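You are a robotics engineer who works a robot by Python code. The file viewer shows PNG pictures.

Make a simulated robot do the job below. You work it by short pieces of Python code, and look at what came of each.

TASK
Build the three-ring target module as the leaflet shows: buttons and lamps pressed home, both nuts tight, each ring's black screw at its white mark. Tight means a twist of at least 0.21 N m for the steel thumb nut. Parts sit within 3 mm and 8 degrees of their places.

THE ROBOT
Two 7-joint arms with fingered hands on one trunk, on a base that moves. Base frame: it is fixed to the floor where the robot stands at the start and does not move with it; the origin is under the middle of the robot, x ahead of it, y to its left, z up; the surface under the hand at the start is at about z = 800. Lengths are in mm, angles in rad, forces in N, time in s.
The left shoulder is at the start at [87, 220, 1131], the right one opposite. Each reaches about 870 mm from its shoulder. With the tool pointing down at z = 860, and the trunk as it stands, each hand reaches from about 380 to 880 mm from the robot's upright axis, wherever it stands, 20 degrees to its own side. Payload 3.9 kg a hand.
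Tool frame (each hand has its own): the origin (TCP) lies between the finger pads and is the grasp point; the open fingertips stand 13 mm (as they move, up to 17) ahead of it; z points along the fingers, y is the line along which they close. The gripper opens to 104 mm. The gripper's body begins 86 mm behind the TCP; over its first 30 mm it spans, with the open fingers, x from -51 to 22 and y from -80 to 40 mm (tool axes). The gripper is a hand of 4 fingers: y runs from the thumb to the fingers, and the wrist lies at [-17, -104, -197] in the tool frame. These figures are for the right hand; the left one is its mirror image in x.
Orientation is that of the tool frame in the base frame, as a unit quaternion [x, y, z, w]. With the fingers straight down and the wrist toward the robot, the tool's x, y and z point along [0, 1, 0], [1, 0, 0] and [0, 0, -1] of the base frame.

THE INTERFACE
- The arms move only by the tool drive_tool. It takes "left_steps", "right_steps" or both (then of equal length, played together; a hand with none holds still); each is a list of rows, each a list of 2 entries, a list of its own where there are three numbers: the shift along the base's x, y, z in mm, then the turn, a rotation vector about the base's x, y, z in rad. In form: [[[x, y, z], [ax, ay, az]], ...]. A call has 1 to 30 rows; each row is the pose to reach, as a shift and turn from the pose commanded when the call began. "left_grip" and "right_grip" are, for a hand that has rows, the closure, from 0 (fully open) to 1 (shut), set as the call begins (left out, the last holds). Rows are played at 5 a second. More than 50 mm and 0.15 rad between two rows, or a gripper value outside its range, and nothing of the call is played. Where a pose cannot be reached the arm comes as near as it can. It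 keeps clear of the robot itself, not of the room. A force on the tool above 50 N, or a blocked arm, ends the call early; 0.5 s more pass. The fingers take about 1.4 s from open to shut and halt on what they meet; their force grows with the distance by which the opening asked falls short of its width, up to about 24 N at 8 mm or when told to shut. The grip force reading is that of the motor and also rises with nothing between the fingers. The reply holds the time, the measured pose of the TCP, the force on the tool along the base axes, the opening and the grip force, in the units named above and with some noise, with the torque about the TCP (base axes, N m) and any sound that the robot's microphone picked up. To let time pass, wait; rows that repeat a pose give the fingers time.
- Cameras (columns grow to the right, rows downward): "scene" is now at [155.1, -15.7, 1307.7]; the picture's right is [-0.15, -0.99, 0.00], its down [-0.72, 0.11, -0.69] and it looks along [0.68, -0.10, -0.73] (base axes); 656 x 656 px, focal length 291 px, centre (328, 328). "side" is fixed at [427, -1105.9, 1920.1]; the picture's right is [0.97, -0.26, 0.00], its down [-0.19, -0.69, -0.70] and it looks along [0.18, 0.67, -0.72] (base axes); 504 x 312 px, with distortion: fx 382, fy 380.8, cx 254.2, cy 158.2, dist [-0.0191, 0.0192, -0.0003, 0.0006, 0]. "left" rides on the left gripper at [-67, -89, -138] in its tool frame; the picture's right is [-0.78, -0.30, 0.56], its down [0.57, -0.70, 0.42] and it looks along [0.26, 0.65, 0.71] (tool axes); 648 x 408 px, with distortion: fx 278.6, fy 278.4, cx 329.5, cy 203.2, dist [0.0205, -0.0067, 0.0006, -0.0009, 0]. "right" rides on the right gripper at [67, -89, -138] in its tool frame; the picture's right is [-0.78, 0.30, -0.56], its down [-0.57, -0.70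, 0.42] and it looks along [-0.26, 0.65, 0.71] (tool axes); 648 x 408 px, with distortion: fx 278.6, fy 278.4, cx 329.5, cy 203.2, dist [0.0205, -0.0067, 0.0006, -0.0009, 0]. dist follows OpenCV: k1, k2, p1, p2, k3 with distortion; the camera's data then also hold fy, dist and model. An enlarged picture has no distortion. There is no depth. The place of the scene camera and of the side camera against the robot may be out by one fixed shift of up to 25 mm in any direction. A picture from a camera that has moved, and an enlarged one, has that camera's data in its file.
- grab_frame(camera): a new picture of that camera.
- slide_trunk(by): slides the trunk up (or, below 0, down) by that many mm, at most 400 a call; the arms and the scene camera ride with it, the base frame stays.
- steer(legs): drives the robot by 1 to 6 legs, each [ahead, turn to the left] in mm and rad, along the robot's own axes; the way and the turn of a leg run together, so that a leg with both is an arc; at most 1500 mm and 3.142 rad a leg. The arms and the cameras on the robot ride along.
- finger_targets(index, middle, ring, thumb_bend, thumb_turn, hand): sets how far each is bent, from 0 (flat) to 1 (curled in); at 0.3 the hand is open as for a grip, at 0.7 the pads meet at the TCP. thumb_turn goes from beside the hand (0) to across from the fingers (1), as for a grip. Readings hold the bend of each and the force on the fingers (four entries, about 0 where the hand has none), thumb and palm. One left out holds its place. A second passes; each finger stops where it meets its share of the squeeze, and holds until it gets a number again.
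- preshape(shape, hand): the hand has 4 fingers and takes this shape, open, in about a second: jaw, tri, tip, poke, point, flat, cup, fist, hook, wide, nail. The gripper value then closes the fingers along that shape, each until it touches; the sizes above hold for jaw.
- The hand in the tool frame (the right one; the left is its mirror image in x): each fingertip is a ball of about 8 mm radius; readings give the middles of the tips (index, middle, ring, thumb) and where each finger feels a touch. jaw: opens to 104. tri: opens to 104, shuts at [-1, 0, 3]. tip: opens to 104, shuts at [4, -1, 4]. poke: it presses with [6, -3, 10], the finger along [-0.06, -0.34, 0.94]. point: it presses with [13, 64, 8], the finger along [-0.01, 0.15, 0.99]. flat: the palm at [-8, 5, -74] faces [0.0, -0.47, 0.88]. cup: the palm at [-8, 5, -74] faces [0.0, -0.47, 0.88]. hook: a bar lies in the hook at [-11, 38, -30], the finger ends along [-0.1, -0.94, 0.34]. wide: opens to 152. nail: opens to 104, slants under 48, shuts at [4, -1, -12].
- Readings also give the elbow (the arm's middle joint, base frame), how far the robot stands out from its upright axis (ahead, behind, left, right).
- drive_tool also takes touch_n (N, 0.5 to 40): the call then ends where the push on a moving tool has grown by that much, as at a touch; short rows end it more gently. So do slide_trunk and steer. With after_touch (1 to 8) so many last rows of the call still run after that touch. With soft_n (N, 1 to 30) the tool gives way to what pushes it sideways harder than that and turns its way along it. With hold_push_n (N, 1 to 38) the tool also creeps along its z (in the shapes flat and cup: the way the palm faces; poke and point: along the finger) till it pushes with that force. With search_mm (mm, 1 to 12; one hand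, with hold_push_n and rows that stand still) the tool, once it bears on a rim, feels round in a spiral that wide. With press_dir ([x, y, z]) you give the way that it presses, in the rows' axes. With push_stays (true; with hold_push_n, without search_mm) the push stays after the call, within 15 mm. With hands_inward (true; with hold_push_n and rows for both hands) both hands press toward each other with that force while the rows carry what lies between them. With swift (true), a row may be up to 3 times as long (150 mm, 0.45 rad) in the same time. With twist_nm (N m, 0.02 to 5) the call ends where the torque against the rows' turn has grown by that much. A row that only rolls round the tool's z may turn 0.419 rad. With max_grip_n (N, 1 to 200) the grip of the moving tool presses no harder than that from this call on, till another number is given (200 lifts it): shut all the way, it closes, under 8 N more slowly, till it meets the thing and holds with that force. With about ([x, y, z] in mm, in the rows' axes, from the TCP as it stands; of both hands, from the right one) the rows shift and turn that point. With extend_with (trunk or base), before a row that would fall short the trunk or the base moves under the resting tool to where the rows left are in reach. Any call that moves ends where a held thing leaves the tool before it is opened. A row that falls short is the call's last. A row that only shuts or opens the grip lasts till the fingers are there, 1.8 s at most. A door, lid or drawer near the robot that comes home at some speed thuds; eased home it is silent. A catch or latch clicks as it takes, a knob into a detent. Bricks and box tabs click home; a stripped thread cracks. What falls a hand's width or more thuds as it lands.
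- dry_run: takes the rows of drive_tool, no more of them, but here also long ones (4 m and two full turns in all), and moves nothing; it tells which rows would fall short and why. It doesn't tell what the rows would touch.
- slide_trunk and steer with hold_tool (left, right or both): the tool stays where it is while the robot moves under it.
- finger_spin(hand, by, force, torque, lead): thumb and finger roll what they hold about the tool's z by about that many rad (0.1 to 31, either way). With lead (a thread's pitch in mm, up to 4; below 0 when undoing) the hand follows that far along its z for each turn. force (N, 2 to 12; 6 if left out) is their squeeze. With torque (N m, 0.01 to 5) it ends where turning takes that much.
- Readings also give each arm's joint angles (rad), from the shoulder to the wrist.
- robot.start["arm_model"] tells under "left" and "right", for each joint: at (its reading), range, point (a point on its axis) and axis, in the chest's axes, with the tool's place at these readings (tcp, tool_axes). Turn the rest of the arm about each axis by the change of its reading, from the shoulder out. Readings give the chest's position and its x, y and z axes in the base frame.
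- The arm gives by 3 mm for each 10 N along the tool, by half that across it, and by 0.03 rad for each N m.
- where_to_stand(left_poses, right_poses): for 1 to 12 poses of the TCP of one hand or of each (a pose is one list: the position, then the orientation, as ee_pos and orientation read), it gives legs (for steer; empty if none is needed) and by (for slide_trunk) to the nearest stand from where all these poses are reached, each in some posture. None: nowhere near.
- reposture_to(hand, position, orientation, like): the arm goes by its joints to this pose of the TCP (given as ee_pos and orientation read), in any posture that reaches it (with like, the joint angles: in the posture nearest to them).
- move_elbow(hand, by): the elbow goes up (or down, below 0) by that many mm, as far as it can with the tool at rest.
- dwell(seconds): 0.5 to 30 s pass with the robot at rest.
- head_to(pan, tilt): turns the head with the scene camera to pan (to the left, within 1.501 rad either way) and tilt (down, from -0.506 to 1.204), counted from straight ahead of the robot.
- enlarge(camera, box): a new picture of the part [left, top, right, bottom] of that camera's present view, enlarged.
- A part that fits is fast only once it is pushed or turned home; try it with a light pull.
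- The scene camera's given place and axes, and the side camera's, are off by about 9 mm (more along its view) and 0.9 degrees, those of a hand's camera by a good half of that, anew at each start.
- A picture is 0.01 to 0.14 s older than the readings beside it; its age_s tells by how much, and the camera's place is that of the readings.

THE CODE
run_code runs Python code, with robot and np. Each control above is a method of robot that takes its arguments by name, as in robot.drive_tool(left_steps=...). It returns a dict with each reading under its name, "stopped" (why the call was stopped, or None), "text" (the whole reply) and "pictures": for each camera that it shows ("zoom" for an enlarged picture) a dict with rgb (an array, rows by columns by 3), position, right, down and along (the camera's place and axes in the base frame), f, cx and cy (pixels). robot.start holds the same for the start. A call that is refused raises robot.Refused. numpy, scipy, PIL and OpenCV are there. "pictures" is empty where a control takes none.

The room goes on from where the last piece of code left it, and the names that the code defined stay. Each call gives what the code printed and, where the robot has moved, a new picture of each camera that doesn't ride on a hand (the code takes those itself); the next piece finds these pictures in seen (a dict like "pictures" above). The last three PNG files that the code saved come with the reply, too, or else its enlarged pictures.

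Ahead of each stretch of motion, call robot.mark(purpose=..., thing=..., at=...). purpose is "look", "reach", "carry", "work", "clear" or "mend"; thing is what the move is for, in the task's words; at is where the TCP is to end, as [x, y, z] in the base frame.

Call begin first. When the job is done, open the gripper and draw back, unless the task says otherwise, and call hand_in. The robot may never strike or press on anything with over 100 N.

Request:
begin()

```text
The code runs in /workdir/runs/start0.
t: 0.0
left_ee_pos: [553.5, 135.2, 1092.1]
left_orientation: [0.707, 0.707, 0.0, 0.0]
left_ft_force: [-0.7, 0.7, 0.1]
left_torque: [0.0, -0.02, -0.01]
left_finger_gap: 103.7
left_finger_force: 0.0
left_shape: jaw
left_bend: [0.3, 0.3, 0.3, 0.3, 0.98]
left_finger forces: [0.0, 0.1, 0.0, 0.1, 0.0, 0.0]
left_fingertips: [[-12.8, 59.0, 3.0], [11.2, 60.6, 4.2], [34.5, 59.8, 0.6], [0.4, -60.2, 0.8]]
left_joint angles: [0.958, 0.714, -0.389, 2.121, 0.805, -2.011, 0.944]
left_elbow: [322.2, 360.1, 1033.3]
right_ee_pos: [534.4, -296.3, 1029.8]
right_orientation: [0.707, 0.707, 0.0, 0.0]
right_ft_force: [0.2, -0.6, 0.6]
right_torque: [-0.01, -0.01, -0.01]
right_finger_gap: 103.6
right_finger_force: 0.2
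right_shape: jaw
right_bend: [0.3, 0.3, 0.3, 0.3, 0.98]
right_finger forces: [0.0, 0.0, 0.0, 0.0, 0.1, 0.0]
right_fingertips: [[12.3, 59.4, 2.3], [-11.4, 59.9, 3.6], [-34.8, 59.4, -0.1], [-0.1, -60.0, 1.3]]
right_joint angles: [0.503, 0.651, 0.073, 2.208, 0.656, -1.972, 0.457]
right_elbow: [239.9, -386.0, 944.2]
trunk travel left (down, up): [-575.0, 365.0]
robot x, y, heading: [-2.0, -0.9, -0.003]
stands out: [631.0, 235.0, 437.0, 461.0]
chest position: [0.9, 0.4, 1123.0]
chest axes: [[1.0, 0.0, -0.0002], [0.0, 1.0, 0.0], [0.0002, 0.0, 1.0]]
head pan, tilt: [-0.148, 0.813]
at 0 s; pictures: scene, side
```

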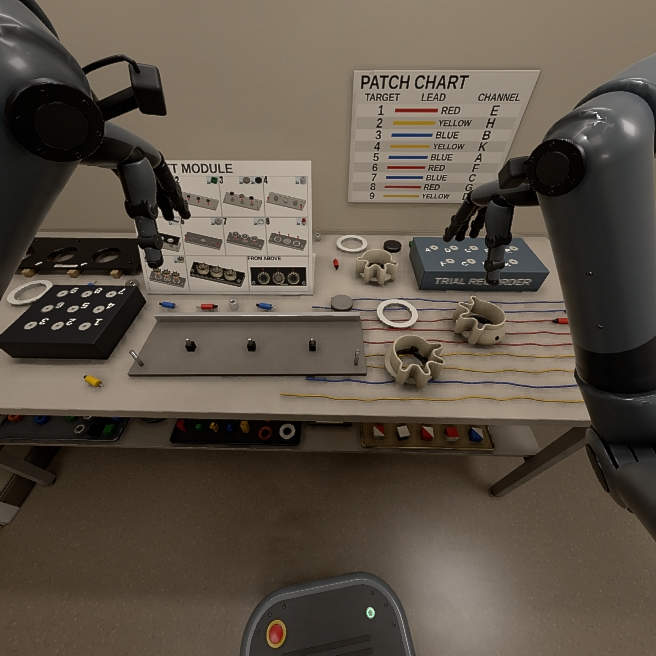

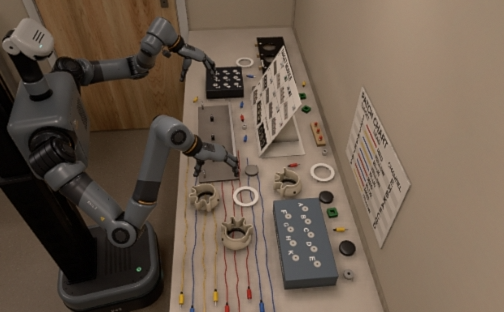

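```python
from PIL import Image
import cv2, json
def save(p,name,scale=1):
    im=Image.fromarray(p['rgb'])
    if scale!=1: im=im.resize((int(im.width*scale),int(im.height*scale)),Image.LANCZOS)
    im.save(name)
def zoom(cam,box,name=None):
    r=robot.enlarge(camera=cam,box=box)
    p=r['pictures']['zoom']
    if name: save(p,name)
    return p
z=zoom('scene',[135,150,325,305],'a.png')
print(z['rgb'].shape,{k:v for k,v in z.items() if k!='rgb'})
z2=zoom('side',[230,20,370,180],'b.png')
print(robot.start.keys())
print(robot.start['arm_model'])
```

```text
(656, 656, 3) {'position': array([ 155.1,  -15.7, 1307.7]), 'right': array([-0.1477, -0.989 ,  0.    ]), 'down': array([-0.7183,  0.1073, -0.6874]), 'along': array([ 0.6799, -0.1015, -0.7262]), 'f': 1005.9, 'cx': 666.4, 'cy': 675.0, 'age_s': 0.074}
dict_keys(['stopped', 'text', 't', 'left_ee_pos', 'left_orientation', 'left_ft_force', 'left_torque', 'left_finger_gap', 'left_finger_force', 'left_shape', 'left_bend', 'left_finger forces', 'left_fingertips', 'left_joint angles', 'left_elbow', 'right_ee_pos', 'right_orientation', 'right_ft_force', 'right_torque', 'right_finger_gap', 'right_finger_force', 'right_shape', 'right_bend', 'right_finger forces', 'right_fingertips', 'right_joint angles', 'right_elbow', 'trunk travel left (down, up)', 'robot x, y, heading', 'stands out', 'chest position', 'chest axes', 'head pan, tilt', 'pictures', 'arm_model'])
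{'left': {'at': [0.95819, 0.71367, -0.38834, 2.12127, 0.80407, -2.0101, 0.94457], 'range': [[-1.15192, 2.96706], [-0.40143, 2.56563], [-2.56563, 2.56563], [0.03491, 2.51327], [-2.86234, 2.86234], [-2.00713, 2.00713], [-3.00197, 3.00197]], 'point': [[69.8, 153.6, 0.1], [86.6, 220.5, 8.4], [151.6, 267.3, -24.9], [322.8, 360.8, -86.6], [370.3, 286.3, -16.1], [449.0, 152.4, 166.6], [482.1, 152.4, 122.7]], 'axis': [[0.0001, -0.9553, -0.2955], [0.5749, -0.2417, 0.7817], [-0.7492, -0.5396, 0.3841], [0.0868, -0.6548, -0.7508], [-0.1677, 0.7333, -0.6589], [-0.647, -0.5862, -0.4876], [-0.6019, 0.0, 0.7986]], 'slides': [False, False, False, False, False, False, False], 'tcp': [553.5, 135.6, -29.9], 'tool_axes': [[0.0, 1.0, -0.0001], [1.0, 0.0, 0.0001], [0.0001, -0.0001, -1.0]]}, 'right': {'at': [0.50213, 0.65118, 0.0733, 2.20714, 0.65607, -1.97187, 0.45693], 'range': [[-1.15192, 2.96706], [-0.40143, 2.56563], [-2.56563, 2.56563], [0.03491, 2.51327], [-2.86234, 2.86234], [-2.00713, 2.00713], [-3.00197, 3.00197]], 'point': [[69.8, -153.5, 0.1], [79.7, -222.3, 2.5], [118.9, -271.9, -56.9], [236.1, -385.2, -180.5], [308.5, -353.1, -99.9], [428.6, -314.1, 104.0], [461.7, -314.1, 60.1]], 'axis': [[-0.0001, -0.9553, 0.2956], [-0.8765, -0.1422, -0.4599], [0.452, -0.5719, -0.6846], [-0.2294, -0.8161, 0.5304], [0.4246, 0.4064, 0.809], [0.3524, -0.8973, 0.2657], [0.602, 0.0, -0.7985]], 'slides': [False, False, False, False, False, False, False], 'tcp': [533.1, -297.4, -92.5], 'tool_axes': [[-0.0002, 1.0, -0.0002], [1.0, 0.0002, 0.0002], [0.0002, -0.0002, -1.0]]}}
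at 0 s; pictures: a.png, b.png
```

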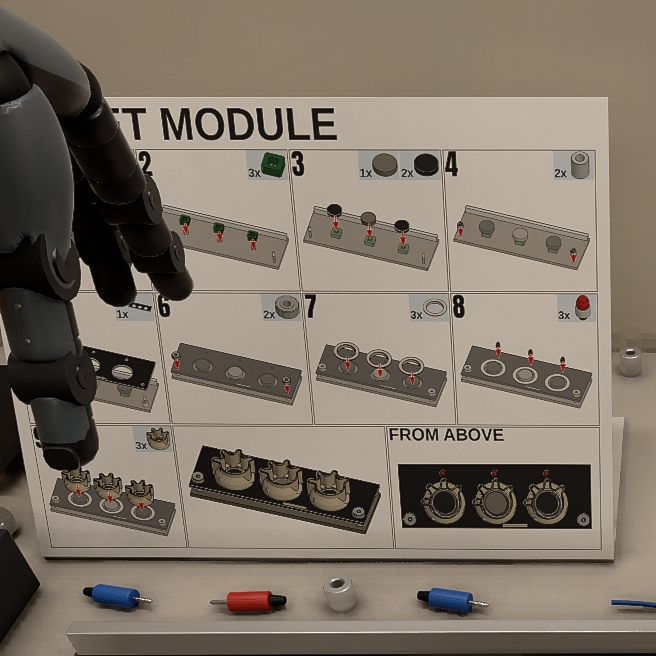

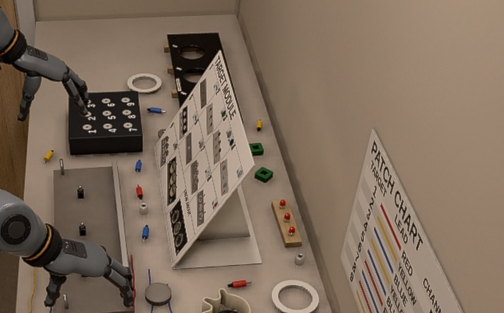

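```python
z=zoom('scene',[150,170,260,280],'a.png')
z=zoom('scene',[210,170,320,280],'b.png')
z=zoom('scene',[205,210,315,320],'c.png')
```

```text
at 0 s; pictures: a.png, b.png, c.png
```

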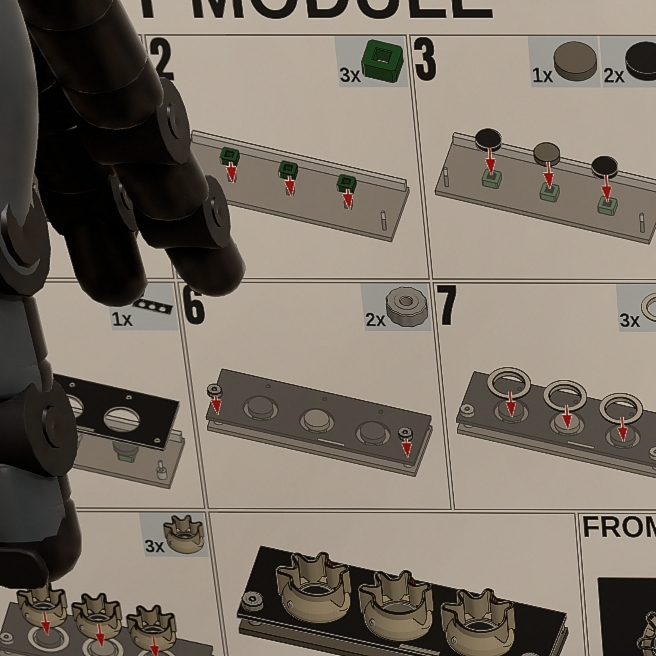

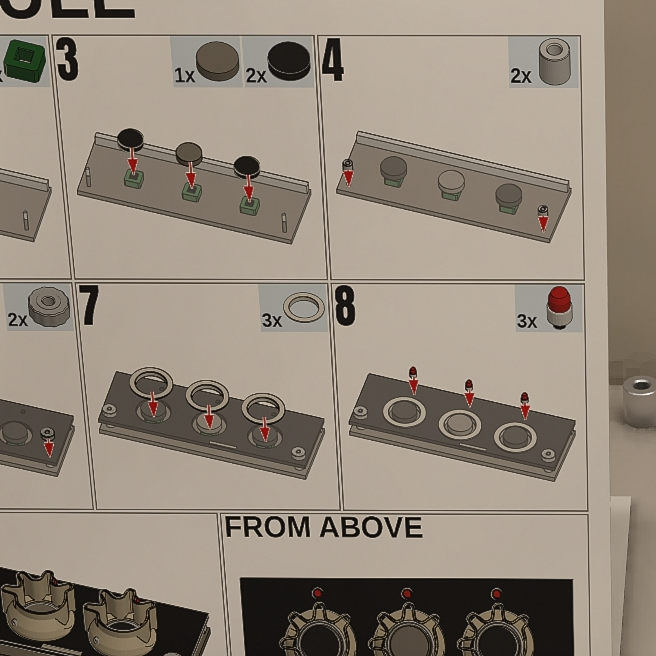

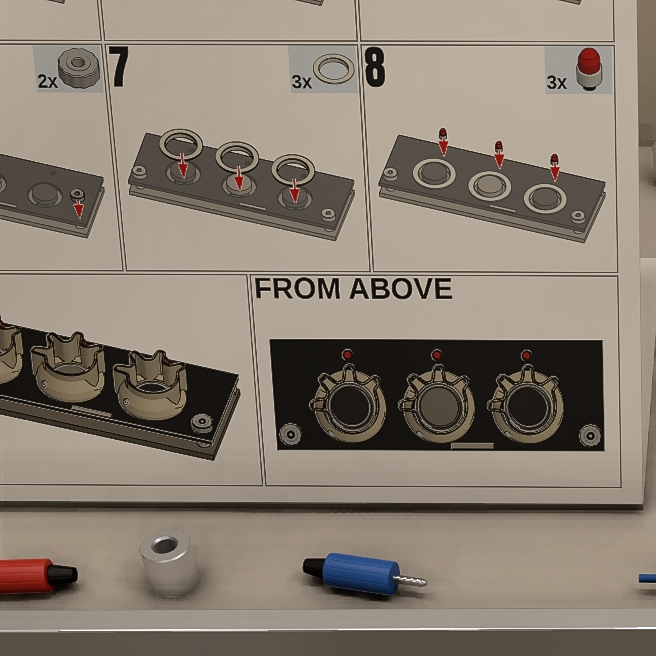

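```python
def grab(cam,name=None,scale=1):
    r=robot.grab_frame(camera=cam)
    p=r['pictures'][cam]
    if name: save(p,name,scale)
    return p
L=grab('left','a.png',1.6);R=grab('right','b.png',1.6)
for p in (L,R): print({k:v for k,v in p.items() if k!='rgb'})
S=grab('side','c.png',2)
print({k:v for k,v in S.items() if k!='rgb'})
```

```text
{'position': array([ 463.1,   68.4, 1230.1]), 'right': array([-0.2963, -0.7765, -0.556 ]), 'down': array([-0.7015,  0.572 , -0.425 ]), 'along': array([ 0.6481,  0.2641, -0.7143]), 'f': 278.6, 'cx': 329.5, 'cy': 203.2, 'fy': 278.4, 'dist': array([ 0.0205, -0.0067,  0.0006, -0.0009,  0.    ]), 'model': 'radial', 'age_s': 0.091}
{'position': array([ 444.4, -229.6, 1168.6]), 'right': array([ 0.2957, -0.7763,  0.5567]), 'down': array([-0.7012, -0.5721, -0.4253]), 'along': array([ 0.6487, -0.2646, -0.7136]), 'f': 278.6, 'cx': 329.5, 'cy': 203.2, 'fy': 278.4, 'dist': array([ 0.0205, -0.0067,  0.0006, -0.0009,  0.    ]), 'model': 'radial', 'age_s': 0.081}
{'position': array([  427. , -1105.9,  1920.1]), 'right': array([ 0.9651, -0.2619,  0.    ]), 'down': array([-0.1875, -0.6908, -0.6984]), 'along': array([ 0.1829,  0.674 , -0.7158]), 'f': 382.0, 'cx': 254.2, 'cy': 158.2, 'fy': 380.8, 'dist': array([-0.0191,  0.0192, -0.0003,  0.0006,  0.    ]), 'model': 'radial', 'age_s': 0.091}
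at 0 s; pictures: a.png, b.png, c.png
```

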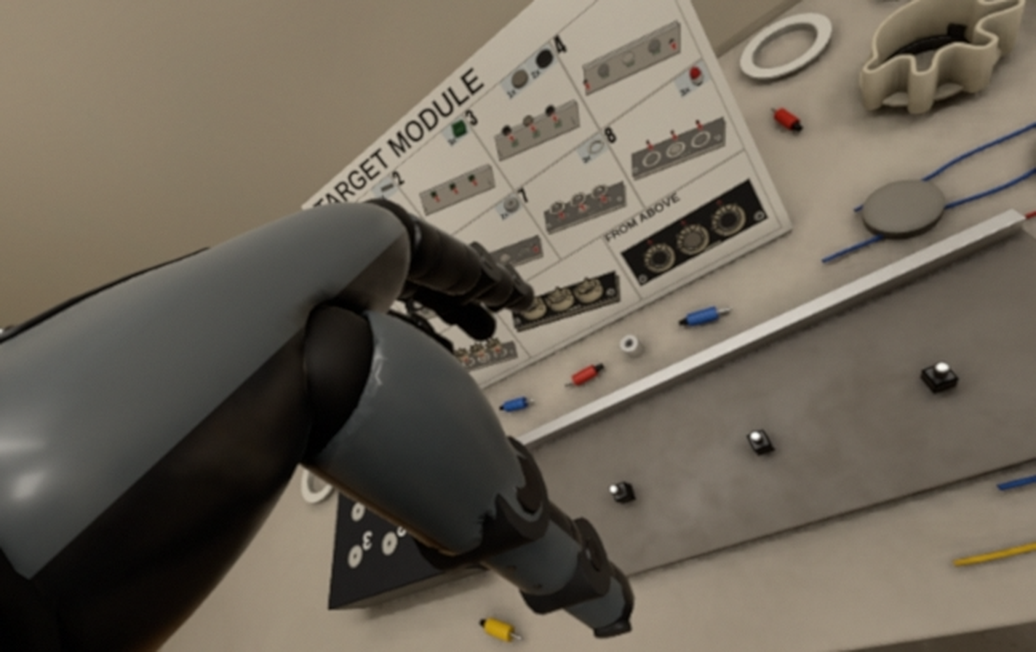

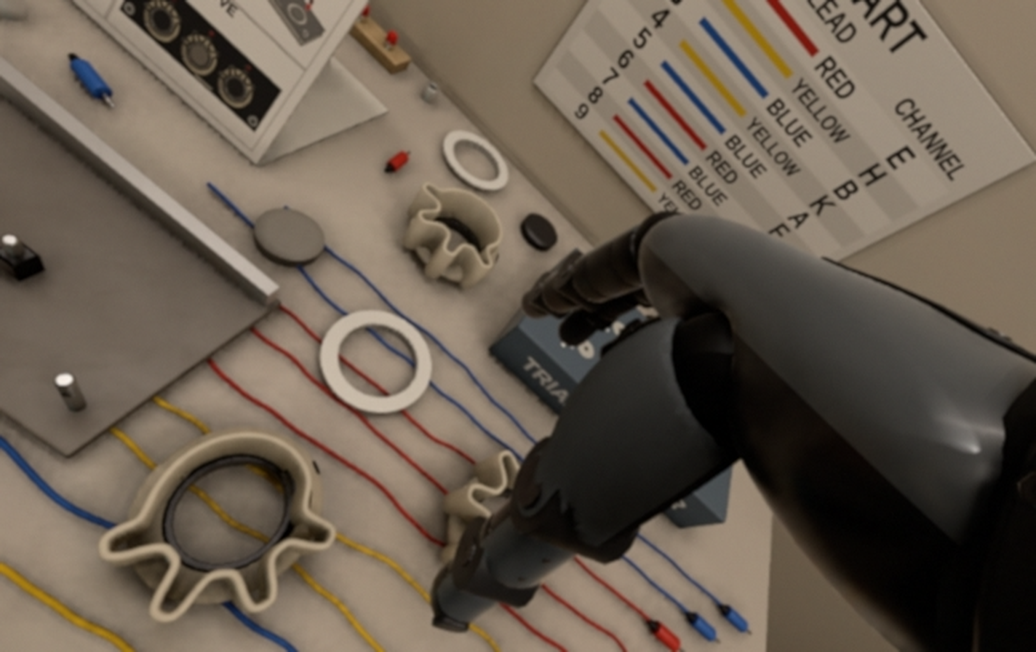

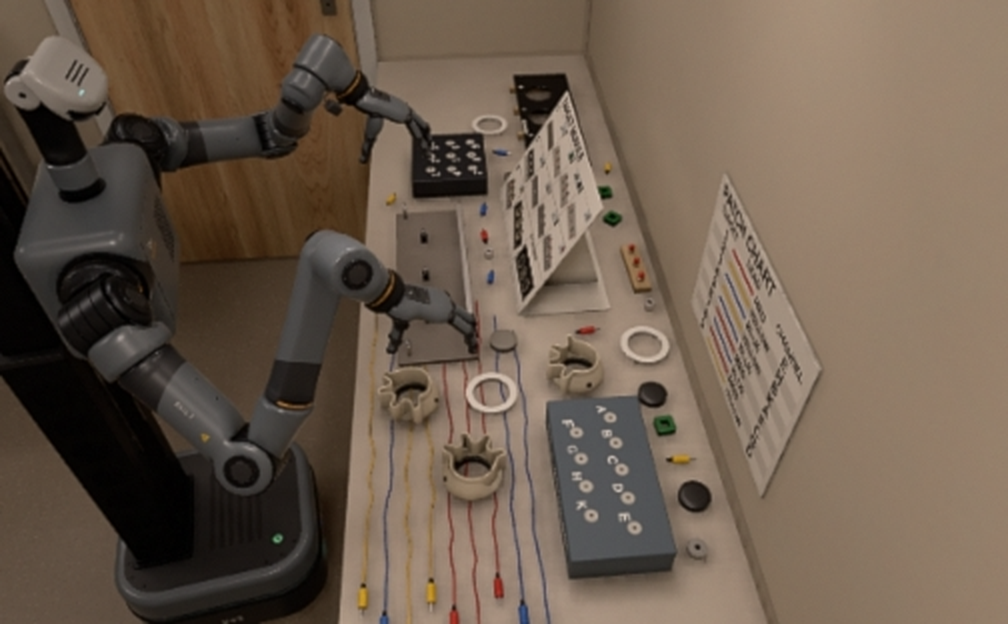

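```python
z=zoom('side',[270,60,360,170],'a.png')
z=zoom('side',[280,150,380,300],'b.png')
z=zoom('side',[180,20,320,120],'c.png')
```

```text
at 0 s; pictures: a.png, b.png, c.png
```

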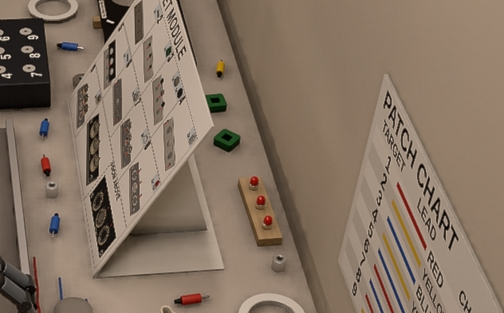

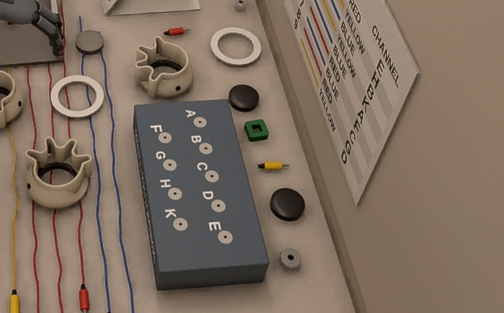

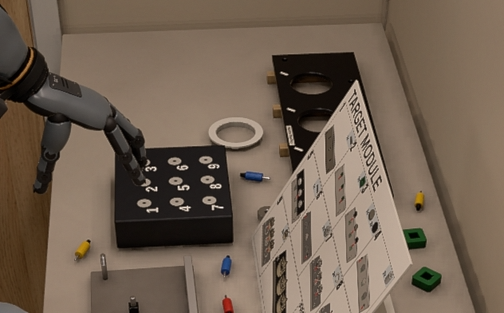

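```python
z=zoom('scene',[120,230,380,400],'a.png')
z=zoom('scene',[0,210,160,370],'b.png')
z=zoom('scene',[310,215,530,415],'c.png')
```

```text
at 0 s; pictures: a.png, b.png, c.png
```

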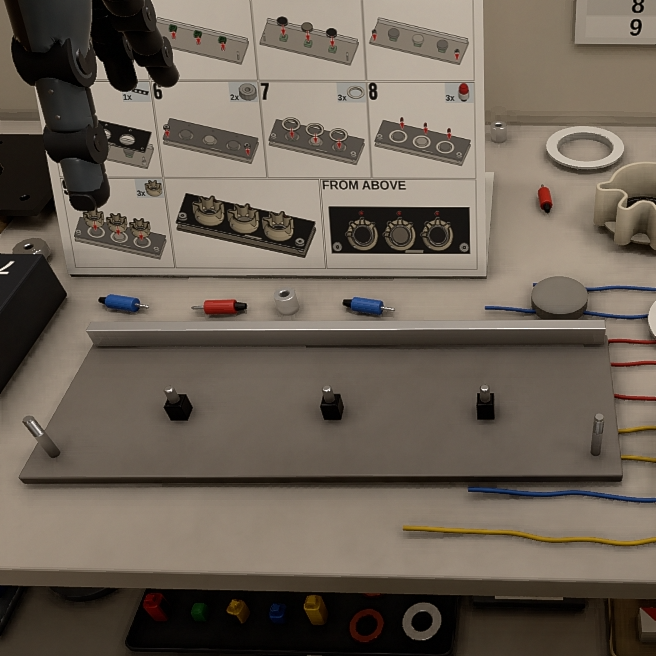

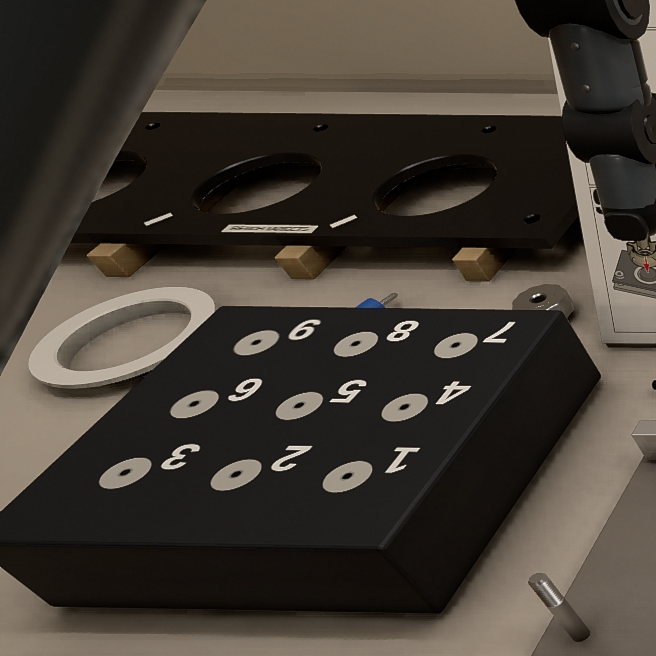

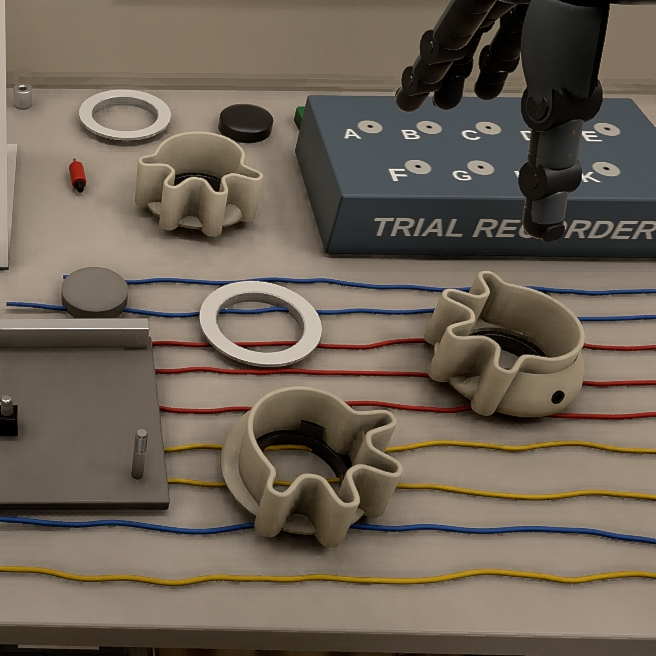

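```python
z=zoom('scene',[245,250,315,300],'a.png')
z=zoom('scene',[183,245,253,300],'b.png')
z=zoom('left',[180,60,330,170],'c.png')
```

```text
at 0 s; pictures: a.png, b.png, c.png
```

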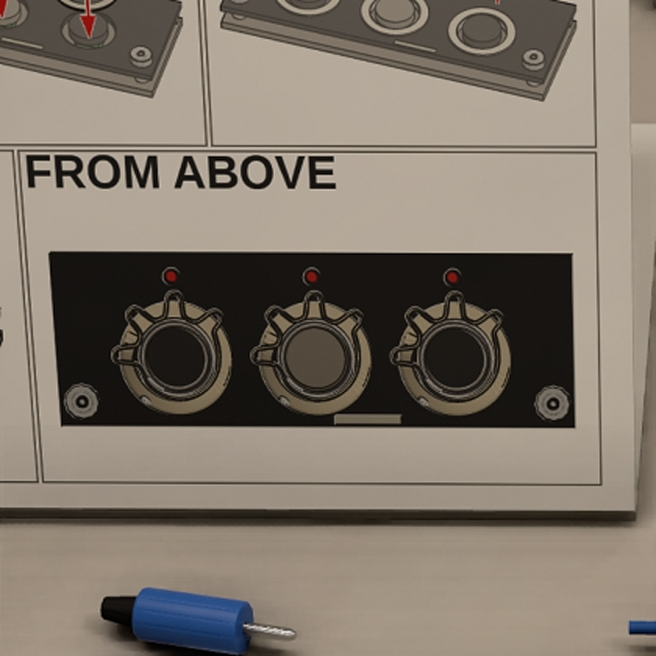

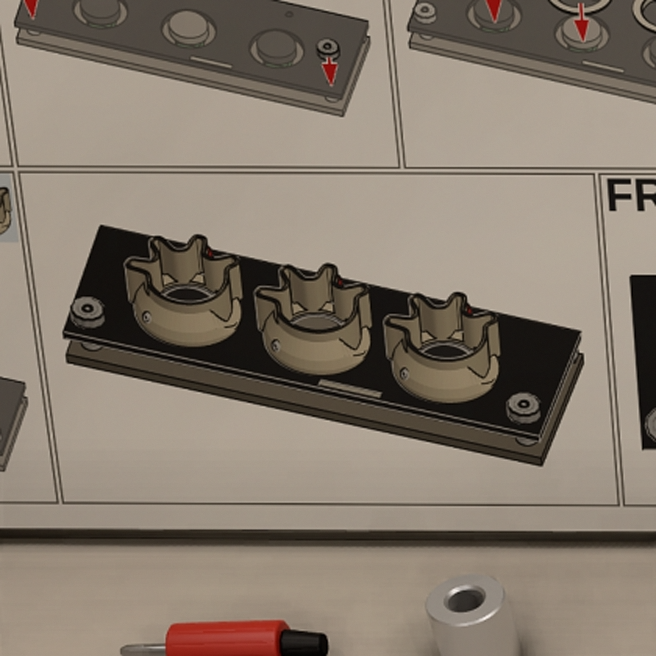

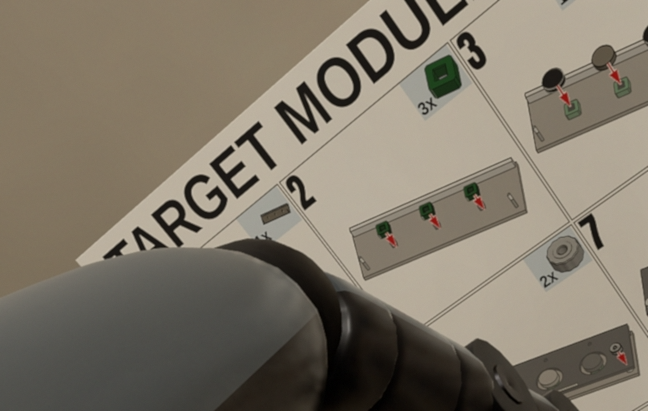

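```python
from scipy.spatial.transform import Rotation as Rot
from scipy.optimize import least_squares
np.set_printoptions(precision=2,suppress=True,linewidth=160)
def ray(p,u,v):
    fx=p['f'];fy=p.get('fy',fx)
    if 'dist' in p and p['dist'] is not None:
        K=np.array([[fx,0,p['cx']],[0,fy,p['cy']],[0,0,1.]])
        xy=cv2.undistortPoints(np.array([[[u,v]]],float),K,np.array(p['dist'],float))[0,0]
    else: xy=[(u-p['cx'])/fx,(v-p['cy'])/fy]
    d=np.array(p['right'])*xy[0]+np.array(p['down'])*xy[1]+np.array(p['along'])
    return np.array(p['position'],float),d/np.linalg.norm(d)
def onz(p,u,v,z):
    o,d=ray(p,u,v); return o+d*(z-o[2])/d[2]
def proj(p,X):
    X=np.atleast_2d(np.array(X,float))-np.array(p['position'])
    x=X@np.array(p['right']);y=X@np.array(p['down']);z=X@np.array(p['along'])
    x=x/z;y=y/z
    if 'dist' in p and p['dist'] is not None:
        k1,k2,p1,p2,k3=p['dist'];r2=x*x+y*y;k=1+k1*r2+k2*r2*r2+k3*r2**3
        x,y=x*k+2*p1*x*y+p2*(r2+2*x*x),y*k+p1*(r2+2*y*y)+2*p2*x*y
    return np.c_[x*p['f']+p['cx'],y*p.get('fy',p['f'])+p['cy']]
def tri(obs):
    A=np.zeros((3,3));b=np.zeros(3)
    for p,u,v in obs:
        o,d=ray(p,u,v);M=np.eye(3)-np.outer(d,d);A+=M;b+=M@o
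    X=np.linalg.solve(A,b)
    return X,[np.linalg.norm(np.cross(X-ray(p,u,v)[0],ray(p,u,v)[1])) for p,u,v in obs]
SC=grab('scene')
def ortho(p,x0,x1,y0,y1,z,s=1.0):
    # picture up = +x, right = -y
    xs=np.arange(x1,x0,-1/s);ys=np.arange(y1,y0,-1/s)
    XX,YY=np.meshgrid(xs,ys,indexing='ij')
    uv=proj(p,np.c_[XX.ravel(),YY.ravel(),np.full(XX.size,z)]).astype(np.float32)
    return cv2.remap(p['rgb'],uv[:,0].reshape(XX.shape),uv[:,1].reshape(XX.shape),cv2.INTER_CUBIC)
def gridimg(im,x0,x1,y0,y1,s,step=100):
    im=np.ascontiguousarray(im.copy())
    for x in range(int(np.ceil(x0/step))*step,int(x1),step):
        r=int((x1-x)*s);cv2.line(im,(0,r),(im.shape[1],r),(0,255,255),1);cv2.putText(im,str(x),(2,r-2),0,0.4,(255,255,0),1)
    for y in range(int(np.ceil(y0/step))*step,int(y1),step):
        c=int((y1-y)*s);cv2.line(im,(c,0),(c,im.shape[0]),(0,255,255),1);cv2.putText(im,str(y),(c+2,12),0,0.4,(255,255,0),1)
    return im
for nm,p in (('a',SC),('b',S)):
    im=ortho(p,300,1000,-800,900,800,0.9)
    Image.fromarray(gridimg(im,300,1000,-800,900,0.9)).save(nm+'.png')
```

```text
at 0 s; pictures: a.png, b.png
```

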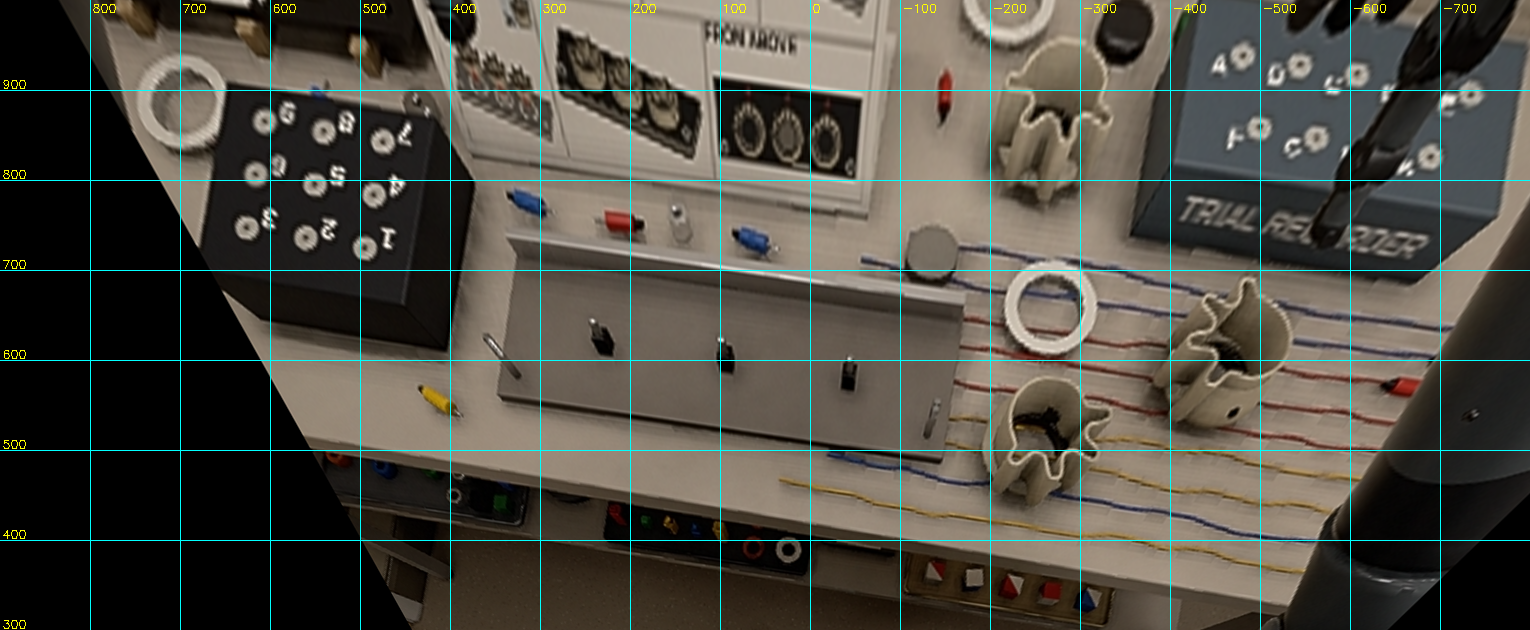

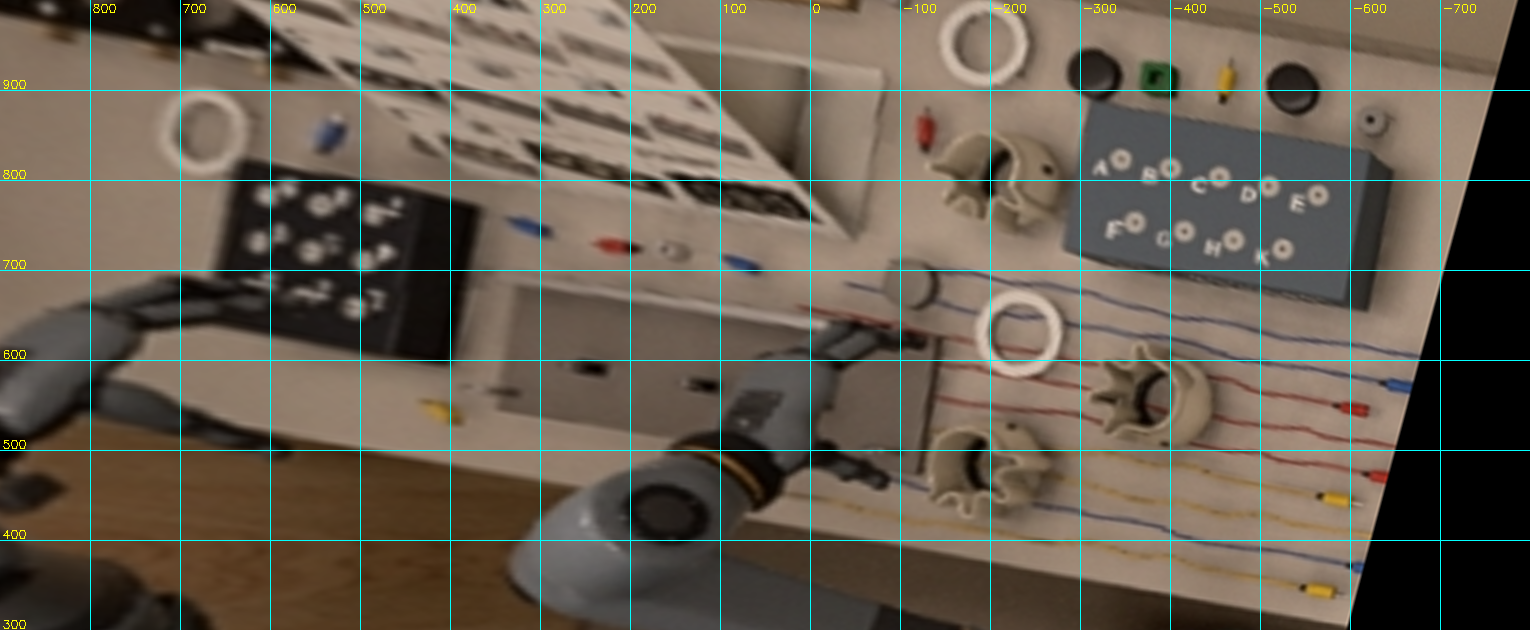

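```python
Z={}
def zs(key,cam,box,name=None):
    p=zoom(cam,box); Z[key]=p
    if name: save(p,name)
    return p
zs('sc_L','scene',[115,290,225,400],'a.png')
zs('sc_M','scene',[215,280,325,390],'b.png')
zs('sc_R','scene',[295,280,405,390],'c.png')
```

```text
at 0 s; pictures: a.png, b.png, c.png
```

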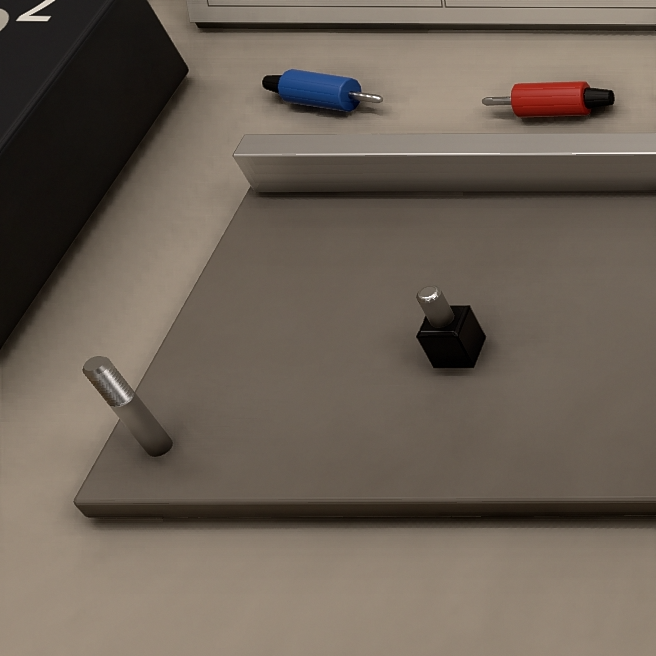

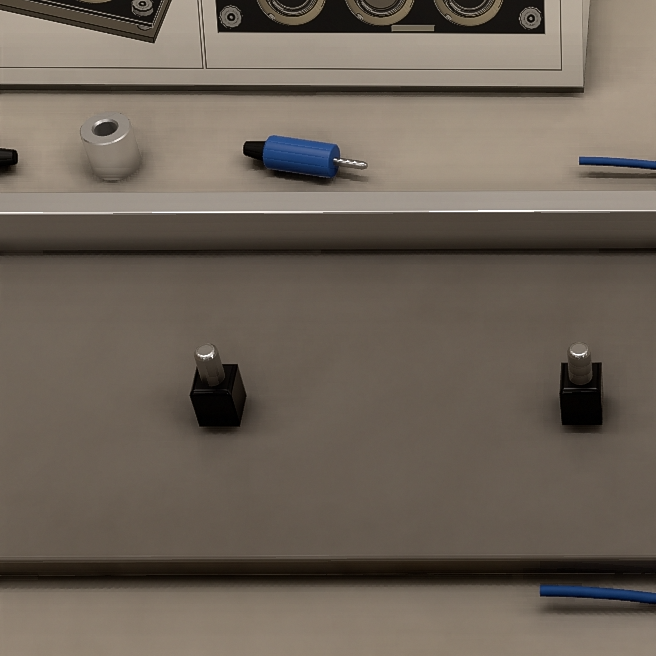

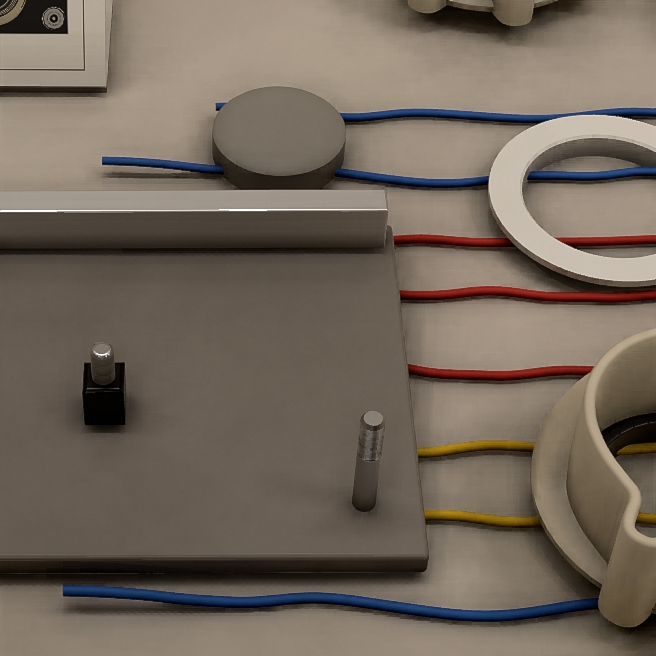

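```python
zs('l_1','left',[360,170,648,350],'a.png')
zs('r_1','right',[0,110,290,300],'b.png')
zs('l_2','left',[430,0,648,170],'c.png')
```

```text
at 0 s; pictures: a.png, b.png, c.png
```

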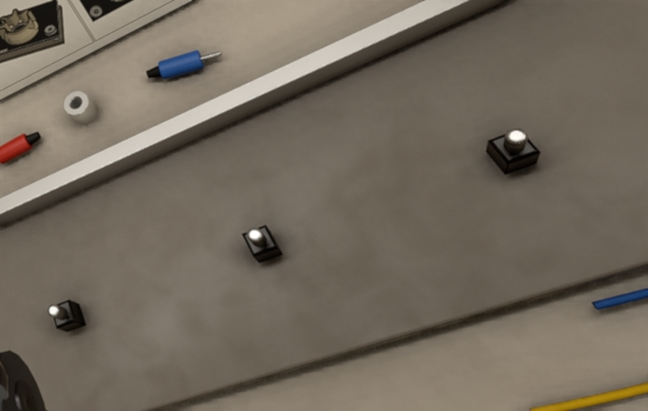

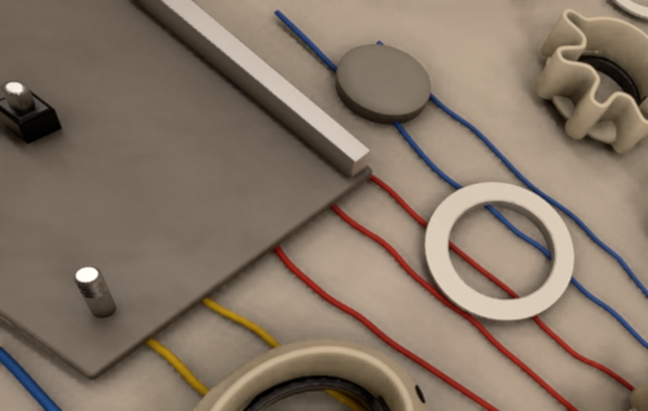

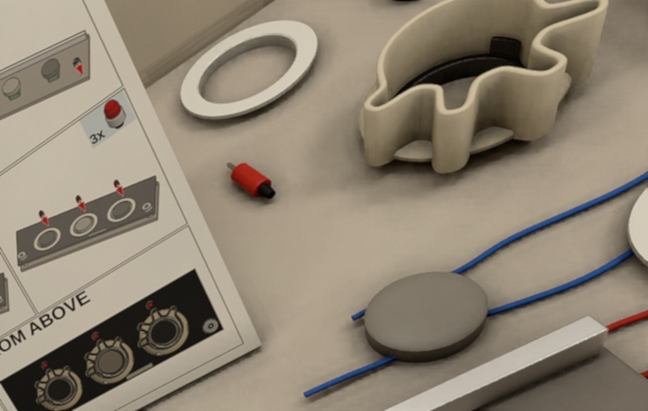

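```python
zs('sd_1','side',[180,90,280,152],'a.png')
zs('sd_2','side',[180,140,280,202],'b.png')
zs('r_2','right',[130,0,400,200],'c.png')
```

```text
at 0 s; pictures: a.png, b.png, c.png
```

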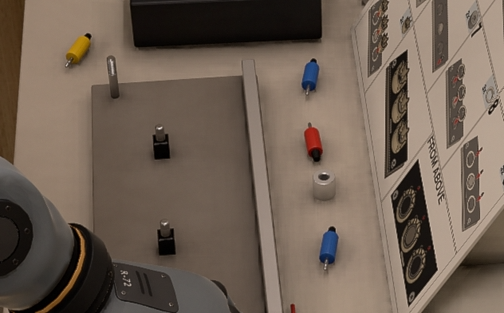

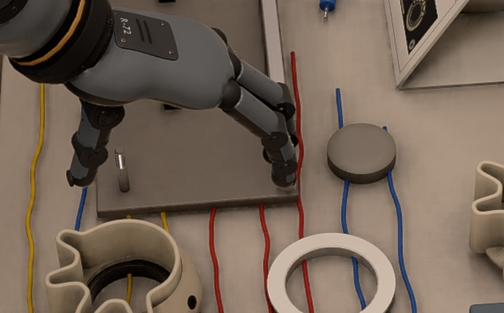

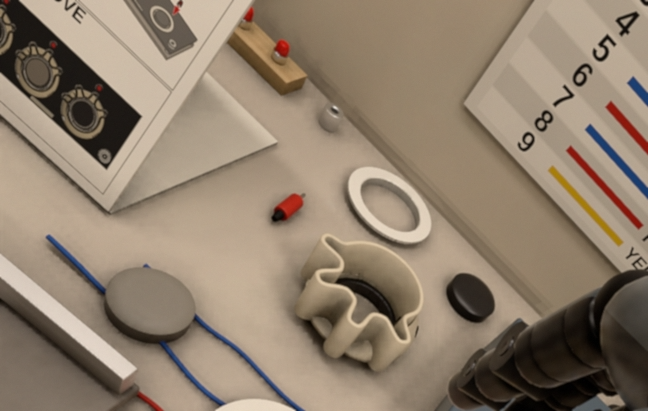

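```python
OBS={
'sc_L':dict(pin1=(428,293),studL=(96,364),cFL=(75,501),railFL=(234,154),railBL=(243,135),redtip=(483,101)),
'sc_M':dict(pin2=(205,351),pin3=(579,349),sp1=(105,127),blue2=(367,165),wA=(580,160),wB=(541,591),leafBR=(583,88)),
'sc_R':dict(pin3=(101,349),studR=(372,418),cFR=(428,555),railFR=(387,210),railBR=(386,190),grey=(279,130),wA=(103,160),wC=(217,105),wB=(64,591)),
'l_1':dict(pin1=(54,311),pin2=(255,236),pin3=(516,137),sp1=(77,103),blue2=(220,55),wB=(594,305)),
'l_2':dict(wA=(305,394),wC=(353,317),grey=(426,311),railBR=(589,317),railFR=(608,331),leafBR=(260,345)),
'r_1':dict(pin3=(15,88),studR=(87,274),cFR=(92,375),railBR=(369,151),railFR=(354,162),wA=(277,12),wC=(379,43),grey=(383,79)),
'r_2':dict(wA=(48,237),wC=(147,265),grey=(150,300),leafBR=(109,209)),
'sd_1':dict(pin1=(160,128),pin2=(165,224),studL=(111,58),sp1=(324,177),blue2=(325,270),redtip=(310,124),cFL=(92,86)),
'sd_2':dict(studR=(119,152),wA=(338,89),wC=(385,127),grey=(361,148),cFR=(97,213),leafBR=(397,86))}
camof=lambda k:{'sc':'scene','sd':'side','l':'left','r':'right'}[k.split('_')[0]]
def adj(p,c):
    # c: shift and rotvec in the camera's own axes
    M=np.array([p['right'],p['down'],p['along']],float).T
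    q=dict(p);q['position']=np.array(p['position'])+M@c[:3]
    M2=M@Rot.from_rotvec(c[3:6]).as_matrix()
    q['right'],q['down'],q['along']=M2.T
    return q
for k,p in Z.items(): print(k,p['position'],p['along'],p['f'],p['cx'],p['cy'])
def bundle(OBS,extra=None):
    names=sorted({n for o in OBS.values() for n in o})
    names=[n for n in names if len({camof(k)+str(np.round(Z[k]['position'],-1)) for k,o in OBS.items() if n in o})>1]
    X0=np.array([tri([(Z[k],*o[n]) for k,o in OBS.items() if n in o])[0] for n in names])
    cams=['scene','side','left','right']
    def f(x):
        C=dict(zip(cams,x[:24].reshape(4,6)));X=dict(zip(names,x[24:].reshape(-1,3)));r=[]
        for k,o in OBS.items():
            q=adj(Z[k],C[camof(k)])
            for n in o:
                if n in X: r+=list((proj(q,X[n])[0]-o[n])/1.5)
        for c in cams:
            s=(3,0.005) if c in('left','right') else (14,0.009)
            r+=list(C[c][:3]/s[0])+list(C[c][3:]/s[1])
        if extra: r+=extra(C,X)
        return np.array(r)
    s=least_squares(f,np.r_[np.zeros(24),X0.ravel()],loss='soft_l1',x_scale='jac')
    return dict(zip(cams,s.x[:24].reshape(4,6))),dict(zip(names,s.x[24:].reshape(-1,3))),s
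C,X,s=bundle(OBS)
for c in C: print(c,C[c][:3],np.degrees(C[c][3:]))
for n in X: print(n,X[n])
print(np.sqrt(np.mean(s.fun**2)),np.abs(s.fun).max())
```

```text
sc_L [ 155.1  -15.7 1307.7] [ 0.68 -0.1  -0.73] 1737.4 1270.3 226.6
sc_M [ 155.1  -15.7 1307.7] [ 0.68 -0.1  -0.73] 1737.4 673.9 286.3
sc_R [ 155.1  -15.7 1307.7] [ 0.68 -0.1  -0.73] 1737.4 196.8 286.3
l_1 [ 463.1   68.4 1230.1] [ 0.65  0.26 -0.71] 635.0 -69.3 76.7
r_1 [ 444.4 -229.6 1168.6] [ 0.65 -0.26 -0.71] 603.7 703.1 201.4
l_2 [ 463.1   68.4 1230.1] [ 0.65  0.26 -0.71] 678.4 -142.5 491.0
sd_1 [  427.  -1105.9  1920.1] [ 0.18  0.67 -0.72] 1915.8 373.4 343.5
sd_2 [  427.  -1105.9  1920.1] [ 0.18  0.67 -0.72] 1918.2 373.6 91.5
r_2 [ 444.4 -229.6 1168.6] [ 0.65 -0.26 -0.71] 576.3 455.3 417.2
scene [ 0.87  5.64 32.87] [0.13 0.19 0.18]
side [ 5.6  -2.79 10.54] [-0.26  0.01 -0.2 ]
left [-1.13  0.87  3.64] [-0.16 -0.06  0.38]
right [ 3.79  1.76 -3.12] [ 0.15  0.03 -0.07]
blue2 [698.14  23.84 811.22]
cFL [549.4  311.87 813.86]
cFR [ 480.37 -141.95  815.76]
grey [ 686.09 -131.88  819.53]
leafBR [734.99 -67.16 810.01]
pin1 [594.09 199.5  845.36]
pin2 [575.04  76.41 846.17]
pin3 [556.   -46.31 847.59]
railBR [ 627.72 -160.23  836.82]
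railFR [ 617.18 -158.54  836.82]
redtip [731.51 213.78 809.9 ]
sp1 [722.25 124.13 823.93]
studL [567.59 290.62 857.52]
studR [ 503.96 -125.44  859.84]
wA [687.14 -60.79 812.36]
wB [488.32 -25.02 810.2 ]
wC [ 712.8  -111.11  812.88]
0.46008448238376753 2.3481716561763912
at 0 s; pictures: none, as the robot has not moved
```

```python
zs('sd_3','side',[270,70,350,120],'a.png')
zs('sd_4','side',[275,115,355,165],'b.png')
zs('sd_5','side',[290,158,380,214],'c.png')
```

```text
at 0 s; pictures: a.png, b.png, c.png
```

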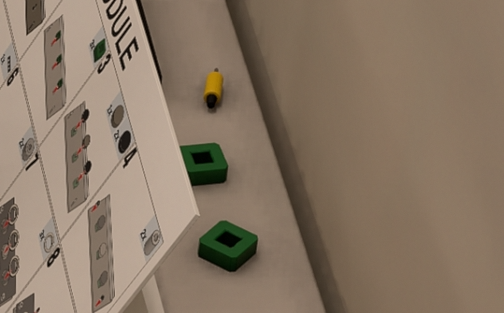

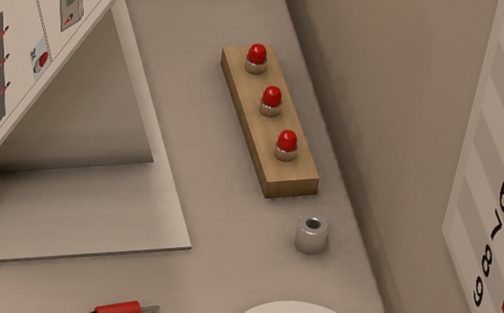

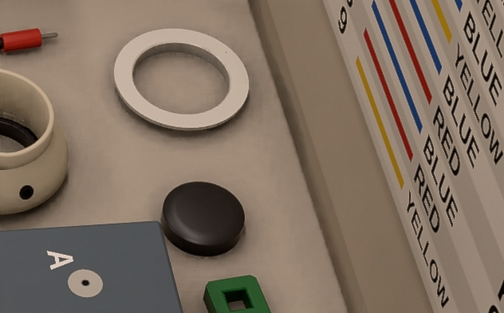

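```python
zs('sd_6','side',[290,200,380,256],'a.png')
zs('sd_7','side',[290,240,380,296],'b.png')
zs('sd_8','side',[225,30,315,86],'c.png')
```

```text
at 0 s; pictures: a.png, b.png, c.png
```

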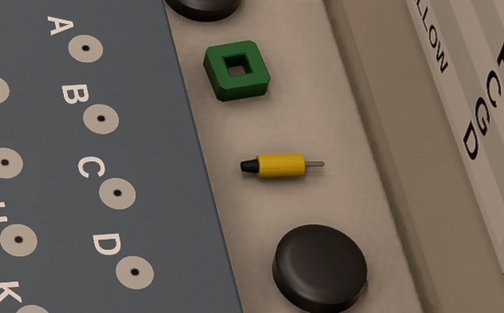

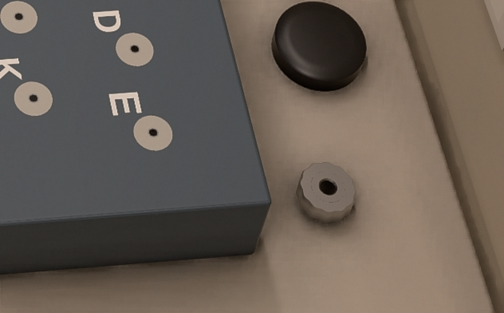

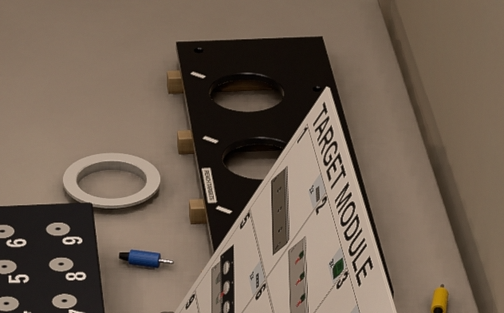

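```python
zs('sc_P','scene',[55,215,165,325],'a.png')
zs('sc_P2','scene',[0,215,110,325],'b.png')
zs('sc_B','scene',[305,205,415,315],'c.png')
```

```text
at 0 s; pictures: a.png, b.png, c.png
```

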